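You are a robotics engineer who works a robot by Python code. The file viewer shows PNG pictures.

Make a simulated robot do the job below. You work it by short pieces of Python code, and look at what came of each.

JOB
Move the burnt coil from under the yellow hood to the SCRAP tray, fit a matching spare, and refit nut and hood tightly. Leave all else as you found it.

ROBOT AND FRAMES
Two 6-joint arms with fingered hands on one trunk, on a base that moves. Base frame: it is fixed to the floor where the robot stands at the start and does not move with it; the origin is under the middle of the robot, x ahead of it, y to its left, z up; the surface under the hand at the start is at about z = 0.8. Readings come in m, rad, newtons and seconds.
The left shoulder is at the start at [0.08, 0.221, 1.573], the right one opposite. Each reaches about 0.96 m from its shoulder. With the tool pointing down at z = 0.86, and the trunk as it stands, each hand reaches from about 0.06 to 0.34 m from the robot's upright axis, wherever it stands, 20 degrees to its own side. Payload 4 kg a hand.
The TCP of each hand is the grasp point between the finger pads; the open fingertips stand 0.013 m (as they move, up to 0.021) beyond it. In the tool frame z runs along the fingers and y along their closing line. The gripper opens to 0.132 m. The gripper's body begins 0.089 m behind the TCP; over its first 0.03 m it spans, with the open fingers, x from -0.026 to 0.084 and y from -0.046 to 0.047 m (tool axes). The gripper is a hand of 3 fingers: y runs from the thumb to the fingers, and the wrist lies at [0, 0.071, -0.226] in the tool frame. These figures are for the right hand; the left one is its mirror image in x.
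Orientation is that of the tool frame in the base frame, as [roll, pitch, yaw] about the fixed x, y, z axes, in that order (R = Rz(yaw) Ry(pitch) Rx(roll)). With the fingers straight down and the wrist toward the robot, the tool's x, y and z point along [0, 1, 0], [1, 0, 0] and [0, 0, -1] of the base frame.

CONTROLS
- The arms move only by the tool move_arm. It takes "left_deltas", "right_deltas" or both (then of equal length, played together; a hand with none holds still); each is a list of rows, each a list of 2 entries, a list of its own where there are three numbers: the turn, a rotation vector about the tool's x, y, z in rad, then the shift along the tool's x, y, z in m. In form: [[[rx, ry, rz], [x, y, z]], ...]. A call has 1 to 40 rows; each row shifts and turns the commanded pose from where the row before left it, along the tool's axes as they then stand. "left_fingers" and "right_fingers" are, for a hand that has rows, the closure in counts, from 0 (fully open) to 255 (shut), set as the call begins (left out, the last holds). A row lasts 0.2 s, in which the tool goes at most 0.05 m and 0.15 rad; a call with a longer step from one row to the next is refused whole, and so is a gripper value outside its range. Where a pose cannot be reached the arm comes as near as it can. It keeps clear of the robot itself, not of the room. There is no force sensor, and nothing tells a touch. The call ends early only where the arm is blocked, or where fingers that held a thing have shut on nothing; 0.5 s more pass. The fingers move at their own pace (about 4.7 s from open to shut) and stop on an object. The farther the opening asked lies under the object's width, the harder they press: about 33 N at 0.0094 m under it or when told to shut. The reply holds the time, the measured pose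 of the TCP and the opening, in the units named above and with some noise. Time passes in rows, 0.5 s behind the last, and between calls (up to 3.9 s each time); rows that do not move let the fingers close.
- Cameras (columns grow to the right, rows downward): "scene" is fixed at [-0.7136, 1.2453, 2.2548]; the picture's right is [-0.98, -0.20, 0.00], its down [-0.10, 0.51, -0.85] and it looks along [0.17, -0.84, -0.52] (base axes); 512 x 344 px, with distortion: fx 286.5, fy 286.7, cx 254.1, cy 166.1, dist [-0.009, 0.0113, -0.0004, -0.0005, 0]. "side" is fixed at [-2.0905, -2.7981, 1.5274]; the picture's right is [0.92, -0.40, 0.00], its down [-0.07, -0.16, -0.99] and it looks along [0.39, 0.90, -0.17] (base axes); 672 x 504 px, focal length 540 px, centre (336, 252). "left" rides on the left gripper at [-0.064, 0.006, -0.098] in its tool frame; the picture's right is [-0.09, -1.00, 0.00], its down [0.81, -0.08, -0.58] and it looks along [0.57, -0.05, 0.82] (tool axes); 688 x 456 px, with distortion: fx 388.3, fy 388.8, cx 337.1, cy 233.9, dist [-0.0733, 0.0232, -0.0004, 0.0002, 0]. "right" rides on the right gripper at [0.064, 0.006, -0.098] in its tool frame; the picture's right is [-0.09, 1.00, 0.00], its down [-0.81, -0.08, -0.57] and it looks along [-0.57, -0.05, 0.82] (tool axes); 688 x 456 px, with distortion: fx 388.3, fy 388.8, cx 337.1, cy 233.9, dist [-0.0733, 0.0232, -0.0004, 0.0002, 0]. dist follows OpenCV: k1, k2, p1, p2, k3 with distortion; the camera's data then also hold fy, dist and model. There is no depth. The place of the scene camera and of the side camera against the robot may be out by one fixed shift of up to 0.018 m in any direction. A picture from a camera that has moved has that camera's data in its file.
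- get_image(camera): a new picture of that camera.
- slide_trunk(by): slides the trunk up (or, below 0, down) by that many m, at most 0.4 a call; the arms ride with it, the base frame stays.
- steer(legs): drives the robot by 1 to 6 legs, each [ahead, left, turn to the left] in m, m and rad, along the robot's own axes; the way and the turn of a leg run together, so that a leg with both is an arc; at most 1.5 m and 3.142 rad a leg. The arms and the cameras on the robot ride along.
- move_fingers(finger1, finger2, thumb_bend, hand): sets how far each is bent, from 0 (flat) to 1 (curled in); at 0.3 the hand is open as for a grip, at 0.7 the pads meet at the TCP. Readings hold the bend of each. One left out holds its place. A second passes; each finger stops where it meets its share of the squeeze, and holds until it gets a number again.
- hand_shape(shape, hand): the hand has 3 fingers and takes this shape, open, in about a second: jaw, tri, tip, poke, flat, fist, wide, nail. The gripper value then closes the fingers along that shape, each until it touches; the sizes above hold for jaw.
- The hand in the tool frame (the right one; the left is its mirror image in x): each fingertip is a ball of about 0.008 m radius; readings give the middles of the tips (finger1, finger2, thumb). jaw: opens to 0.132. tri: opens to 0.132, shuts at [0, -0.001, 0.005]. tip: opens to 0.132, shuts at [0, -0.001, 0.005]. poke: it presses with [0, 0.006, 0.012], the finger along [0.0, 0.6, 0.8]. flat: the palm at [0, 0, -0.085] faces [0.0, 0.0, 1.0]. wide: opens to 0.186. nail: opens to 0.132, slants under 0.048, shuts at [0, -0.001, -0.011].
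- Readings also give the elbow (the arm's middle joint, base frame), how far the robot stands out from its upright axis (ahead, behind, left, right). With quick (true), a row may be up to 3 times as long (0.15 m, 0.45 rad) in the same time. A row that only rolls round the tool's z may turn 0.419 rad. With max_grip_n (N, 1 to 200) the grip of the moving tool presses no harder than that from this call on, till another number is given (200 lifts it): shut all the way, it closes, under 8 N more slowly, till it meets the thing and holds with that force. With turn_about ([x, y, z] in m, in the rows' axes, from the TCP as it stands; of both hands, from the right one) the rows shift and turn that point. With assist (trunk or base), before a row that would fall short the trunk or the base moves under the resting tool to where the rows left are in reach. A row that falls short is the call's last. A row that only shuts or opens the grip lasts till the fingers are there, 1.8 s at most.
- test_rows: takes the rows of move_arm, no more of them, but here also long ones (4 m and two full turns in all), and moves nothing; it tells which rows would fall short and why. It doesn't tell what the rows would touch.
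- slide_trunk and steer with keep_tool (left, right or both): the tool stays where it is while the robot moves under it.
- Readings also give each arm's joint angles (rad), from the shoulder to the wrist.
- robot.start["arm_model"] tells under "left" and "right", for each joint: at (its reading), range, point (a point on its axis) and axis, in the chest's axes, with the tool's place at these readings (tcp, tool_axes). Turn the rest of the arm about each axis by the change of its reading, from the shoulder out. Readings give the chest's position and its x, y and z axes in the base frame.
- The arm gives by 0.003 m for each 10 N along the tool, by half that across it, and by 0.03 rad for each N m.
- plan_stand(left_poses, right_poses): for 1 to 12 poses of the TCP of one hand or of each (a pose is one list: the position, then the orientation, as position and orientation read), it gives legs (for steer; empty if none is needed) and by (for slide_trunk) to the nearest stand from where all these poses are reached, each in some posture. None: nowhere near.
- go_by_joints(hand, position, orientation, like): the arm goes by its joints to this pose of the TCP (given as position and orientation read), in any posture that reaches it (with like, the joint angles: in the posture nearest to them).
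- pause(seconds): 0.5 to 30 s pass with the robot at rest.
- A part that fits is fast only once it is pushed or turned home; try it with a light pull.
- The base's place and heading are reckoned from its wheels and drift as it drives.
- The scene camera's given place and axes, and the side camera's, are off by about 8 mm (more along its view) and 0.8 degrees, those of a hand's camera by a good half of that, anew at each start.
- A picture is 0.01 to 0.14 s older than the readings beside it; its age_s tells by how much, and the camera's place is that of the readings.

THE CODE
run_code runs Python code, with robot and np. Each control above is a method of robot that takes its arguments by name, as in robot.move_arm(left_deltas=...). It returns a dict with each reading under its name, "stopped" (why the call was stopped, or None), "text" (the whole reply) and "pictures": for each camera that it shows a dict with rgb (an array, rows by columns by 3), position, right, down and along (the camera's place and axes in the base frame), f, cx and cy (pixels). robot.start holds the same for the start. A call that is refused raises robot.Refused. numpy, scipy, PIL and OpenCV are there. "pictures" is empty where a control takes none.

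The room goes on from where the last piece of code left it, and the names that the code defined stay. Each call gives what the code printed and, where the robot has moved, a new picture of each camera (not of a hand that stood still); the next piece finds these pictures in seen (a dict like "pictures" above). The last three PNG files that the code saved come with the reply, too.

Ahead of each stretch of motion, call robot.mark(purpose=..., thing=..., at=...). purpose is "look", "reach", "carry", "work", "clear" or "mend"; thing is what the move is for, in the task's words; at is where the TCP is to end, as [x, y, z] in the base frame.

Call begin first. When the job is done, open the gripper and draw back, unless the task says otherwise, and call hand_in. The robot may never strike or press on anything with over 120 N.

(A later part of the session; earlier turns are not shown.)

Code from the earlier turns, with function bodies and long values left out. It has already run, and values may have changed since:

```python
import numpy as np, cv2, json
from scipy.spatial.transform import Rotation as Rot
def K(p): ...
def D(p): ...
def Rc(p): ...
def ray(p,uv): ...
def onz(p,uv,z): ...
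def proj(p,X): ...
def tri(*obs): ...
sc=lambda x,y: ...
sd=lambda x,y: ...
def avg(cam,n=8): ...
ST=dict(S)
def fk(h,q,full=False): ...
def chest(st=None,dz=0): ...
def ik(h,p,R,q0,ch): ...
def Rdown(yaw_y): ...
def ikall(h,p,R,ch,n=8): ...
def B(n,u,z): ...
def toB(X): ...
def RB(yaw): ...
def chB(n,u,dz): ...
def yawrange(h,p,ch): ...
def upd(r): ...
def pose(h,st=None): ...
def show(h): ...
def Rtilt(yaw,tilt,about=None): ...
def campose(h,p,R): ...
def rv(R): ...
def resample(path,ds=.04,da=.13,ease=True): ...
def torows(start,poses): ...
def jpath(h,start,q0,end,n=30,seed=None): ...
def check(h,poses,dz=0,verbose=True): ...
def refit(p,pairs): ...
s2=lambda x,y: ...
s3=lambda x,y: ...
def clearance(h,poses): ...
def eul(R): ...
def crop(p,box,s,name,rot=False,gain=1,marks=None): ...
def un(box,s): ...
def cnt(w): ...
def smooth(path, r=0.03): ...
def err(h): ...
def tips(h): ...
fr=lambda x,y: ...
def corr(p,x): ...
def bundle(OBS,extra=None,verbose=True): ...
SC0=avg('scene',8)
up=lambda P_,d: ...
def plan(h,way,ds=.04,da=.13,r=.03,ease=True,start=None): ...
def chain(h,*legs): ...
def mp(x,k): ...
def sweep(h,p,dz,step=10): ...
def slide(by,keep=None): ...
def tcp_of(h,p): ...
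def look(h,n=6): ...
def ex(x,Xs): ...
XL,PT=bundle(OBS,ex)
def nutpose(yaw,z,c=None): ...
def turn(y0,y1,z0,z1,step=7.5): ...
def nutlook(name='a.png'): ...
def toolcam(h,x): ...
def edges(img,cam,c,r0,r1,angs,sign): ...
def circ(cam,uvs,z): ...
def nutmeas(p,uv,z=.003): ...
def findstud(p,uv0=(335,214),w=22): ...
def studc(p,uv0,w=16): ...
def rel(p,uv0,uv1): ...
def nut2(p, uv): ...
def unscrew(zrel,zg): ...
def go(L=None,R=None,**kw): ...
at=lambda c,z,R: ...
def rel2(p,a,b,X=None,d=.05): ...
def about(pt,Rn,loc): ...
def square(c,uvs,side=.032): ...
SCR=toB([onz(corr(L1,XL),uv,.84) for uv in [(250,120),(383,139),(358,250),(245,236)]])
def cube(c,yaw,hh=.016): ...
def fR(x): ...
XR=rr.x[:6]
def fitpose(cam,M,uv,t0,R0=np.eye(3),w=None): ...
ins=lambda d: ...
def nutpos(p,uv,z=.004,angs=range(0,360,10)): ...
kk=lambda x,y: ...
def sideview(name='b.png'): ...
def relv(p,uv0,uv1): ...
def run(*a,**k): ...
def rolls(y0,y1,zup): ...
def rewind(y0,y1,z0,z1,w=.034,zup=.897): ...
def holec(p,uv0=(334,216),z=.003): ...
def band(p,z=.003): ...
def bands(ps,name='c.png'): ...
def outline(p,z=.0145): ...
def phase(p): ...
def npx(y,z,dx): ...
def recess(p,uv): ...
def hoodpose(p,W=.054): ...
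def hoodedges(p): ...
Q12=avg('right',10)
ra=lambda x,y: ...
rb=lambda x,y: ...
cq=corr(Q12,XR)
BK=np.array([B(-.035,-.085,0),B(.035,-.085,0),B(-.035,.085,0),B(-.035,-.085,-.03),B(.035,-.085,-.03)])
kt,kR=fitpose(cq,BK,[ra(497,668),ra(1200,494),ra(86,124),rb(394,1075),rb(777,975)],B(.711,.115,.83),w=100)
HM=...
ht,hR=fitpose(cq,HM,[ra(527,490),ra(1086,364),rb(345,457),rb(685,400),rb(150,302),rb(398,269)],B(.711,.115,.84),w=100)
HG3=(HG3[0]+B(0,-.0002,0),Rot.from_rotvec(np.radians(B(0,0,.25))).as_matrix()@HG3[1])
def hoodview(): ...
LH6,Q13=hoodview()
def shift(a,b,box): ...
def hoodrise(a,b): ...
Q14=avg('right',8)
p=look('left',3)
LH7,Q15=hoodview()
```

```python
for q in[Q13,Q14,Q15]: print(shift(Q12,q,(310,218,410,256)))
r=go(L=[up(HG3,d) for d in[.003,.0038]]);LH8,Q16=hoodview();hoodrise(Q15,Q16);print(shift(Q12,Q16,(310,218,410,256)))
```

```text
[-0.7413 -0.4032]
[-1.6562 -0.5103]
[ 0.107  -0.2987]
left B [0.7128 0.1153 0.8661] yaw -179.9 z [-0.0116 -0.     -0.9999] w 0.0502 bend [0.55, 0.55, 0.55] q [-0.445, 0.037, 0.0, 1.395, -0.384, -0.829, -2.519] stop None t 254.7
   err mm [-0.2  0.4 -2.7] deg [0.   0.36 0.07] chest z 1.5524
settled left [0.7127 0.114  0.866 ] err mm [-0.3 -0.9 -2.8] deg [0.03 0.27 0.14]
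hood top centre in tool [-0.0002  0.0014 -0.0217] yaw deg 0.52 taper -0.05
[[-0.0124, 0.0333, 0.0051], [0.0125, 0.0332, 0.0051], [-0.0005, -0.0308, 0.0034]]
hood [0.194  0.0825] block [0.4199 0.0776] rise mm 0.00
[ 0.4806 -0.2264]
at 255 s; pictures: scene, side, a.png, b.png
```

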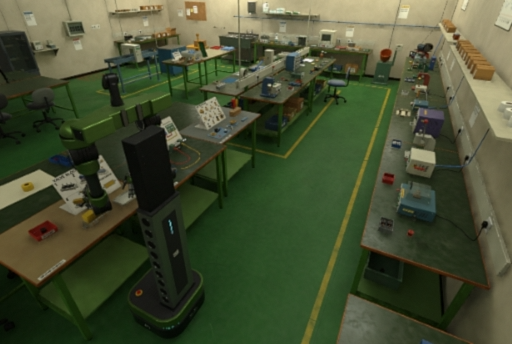

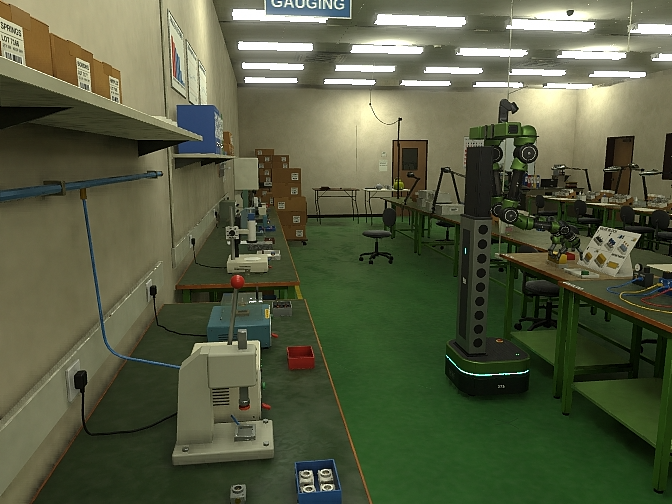

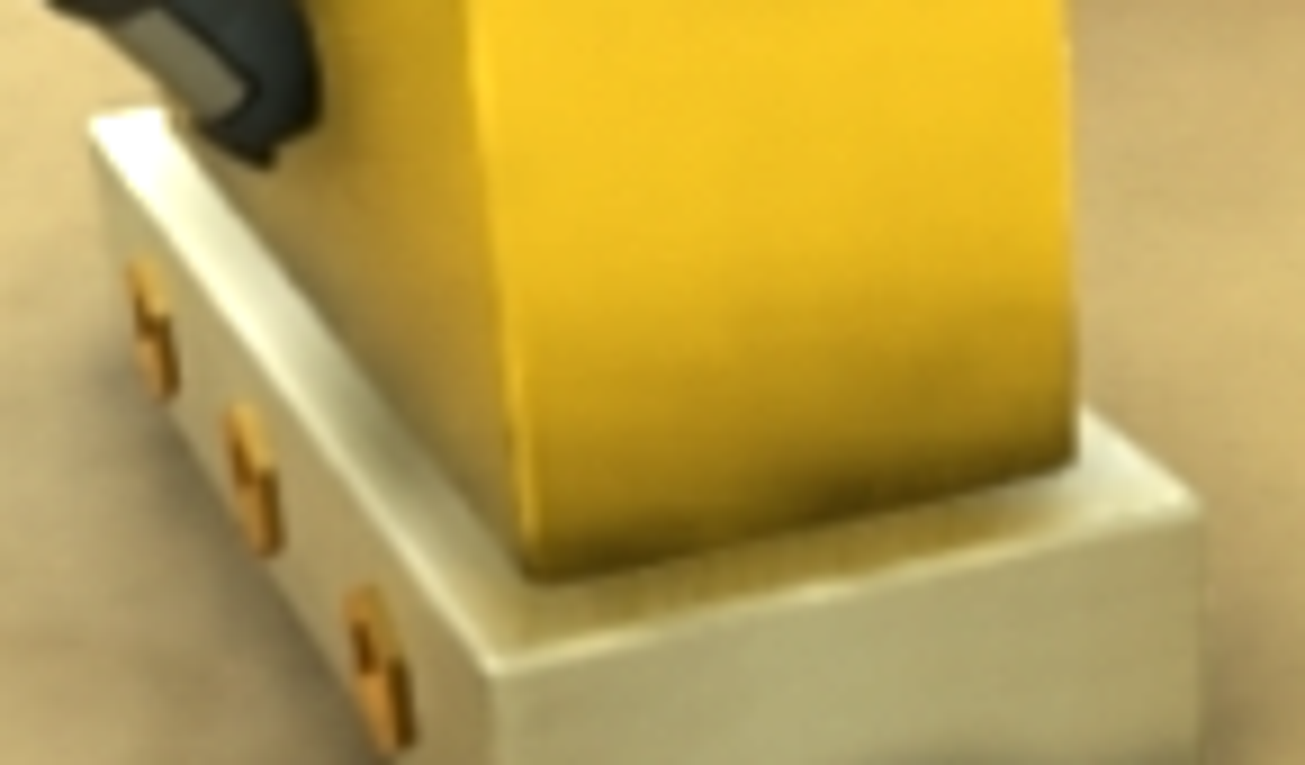

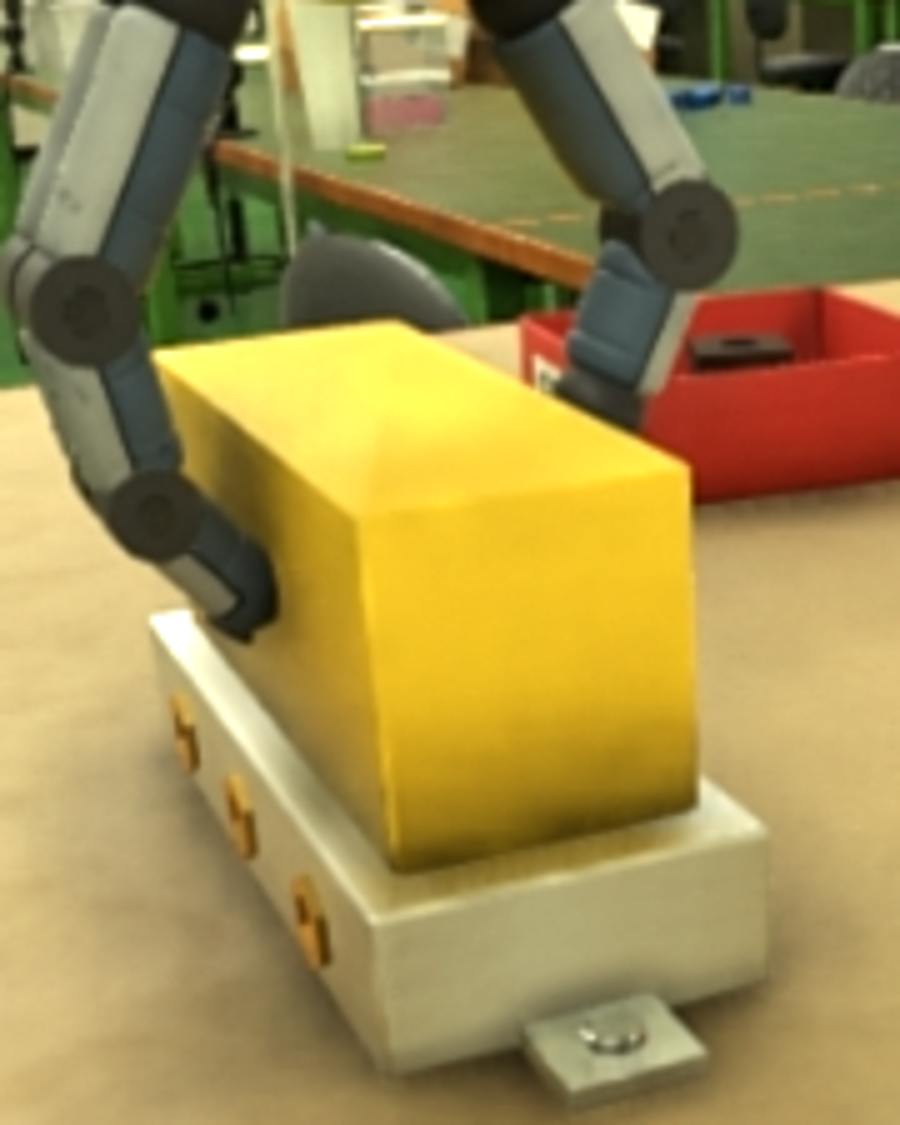

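```python
robot.mark(purpose='clear',thing='yellow hood',at=B(.66,.17,1.0).tolist())
r=go(L=[up(HG3,d) for d in[.001,0,0,0,0]],lw=.132,quiet=True)
r=go(L=plan('left',[up(HG3,.07),(B(.64,.18,1.0),Rtilt(-140,8))],ds=.035,r=.025))
LF=look('left');QF=avg('right',8);hoodrise(Q16,QF)
c=corr(LF,XL)
mk=np.r_[proj(c,[PT[k] for k in['hoodFL','hoodFR','hoodBR','blkFL','blkFR','lugA','plc']]),proj(c,[B(*x) for x in SCR])]
crop(LF,(0,0,688,456),2,'a.png',gain=1.5,marks=mk);crop(QF,(0,0,688,456),1.6,'b.png',gain=1.6,rot=True)
crop(np.hstack([SC0['rgb'][145:265,10:150],avg('scene')['rgb'][145:265,10:150]]),(0,0,280,120),5,'c.png',gain=1.4)
```

```text
left B [0.6384 0.1796 1.0016] yaw -139.6 z [ 0.1434  0.0018 -0.9897] w 0.1319 bend [0.3, 0.3, 0.24] q [-0.522, -0.223, 0.0, 2.019, -0.73, -1.422, -1.911] stop None t 258.6
   err mm [-1.6 -0.4  1.6] deg [ 0.1  -0.24  0.07] chest z 1.5513
settled left [0.6383 0.1787 1.001 ] err mm [-1.7 -1.3  1. ] deg [ 0.25 -0.27  0.27]
hood [-0.9369  0.0416] block [-0.7963  0.0457] rise mm -0.00
at 259 s; pictures: scene, left, side, a.png, b.png, c.png
```

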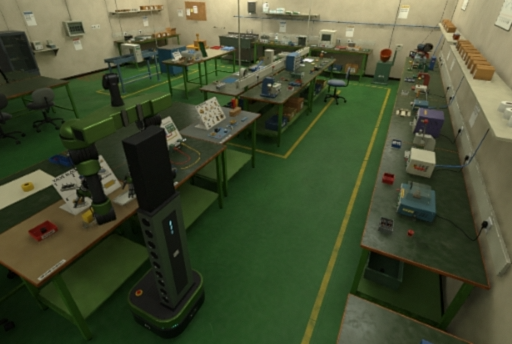

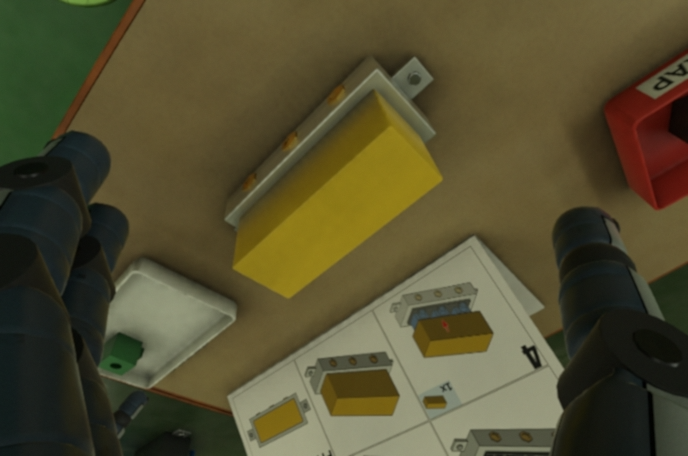

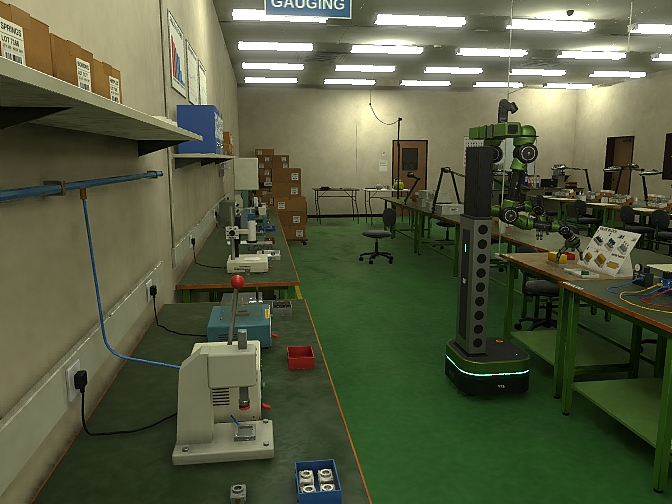

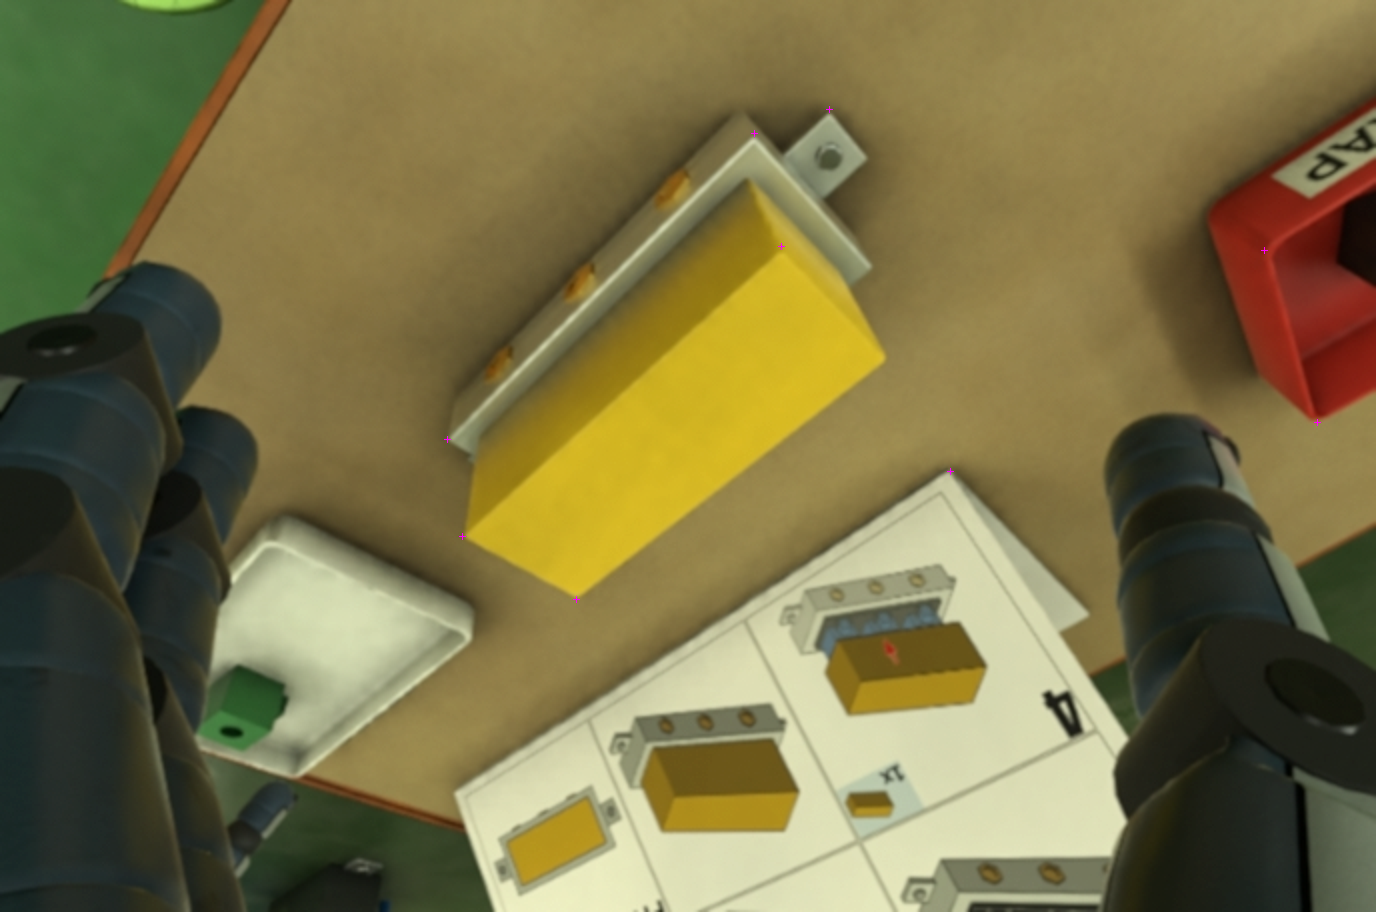

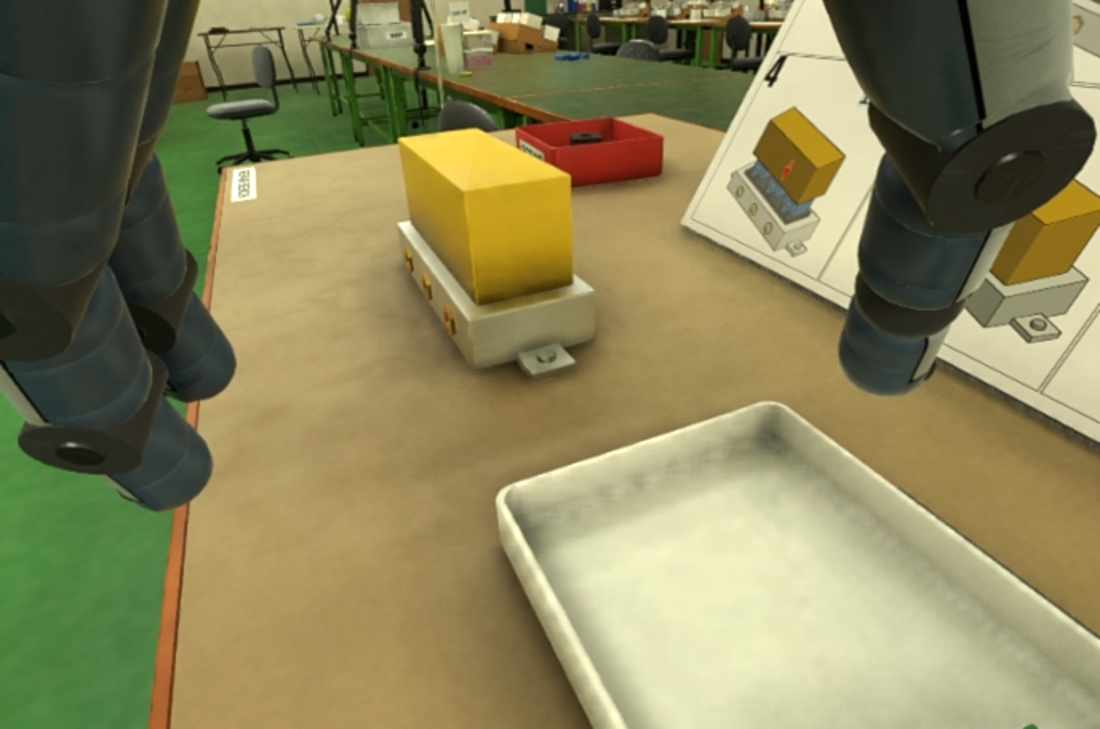

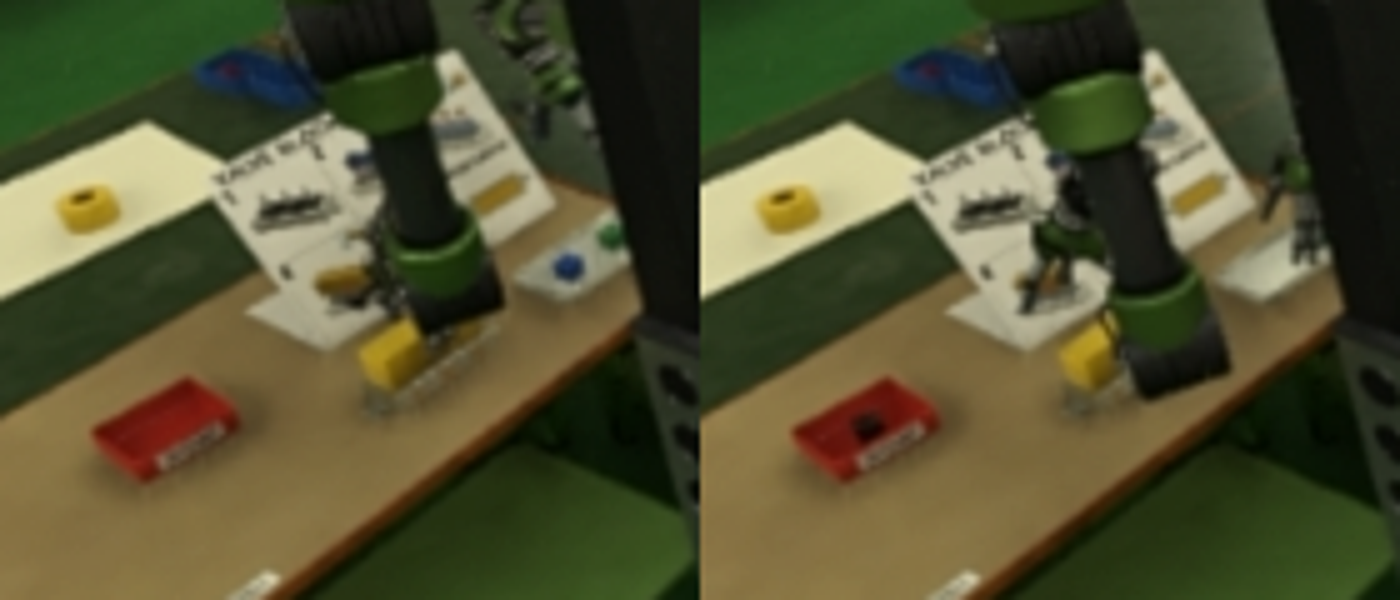

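Request:
hand_in()

```text
Handed in.
```

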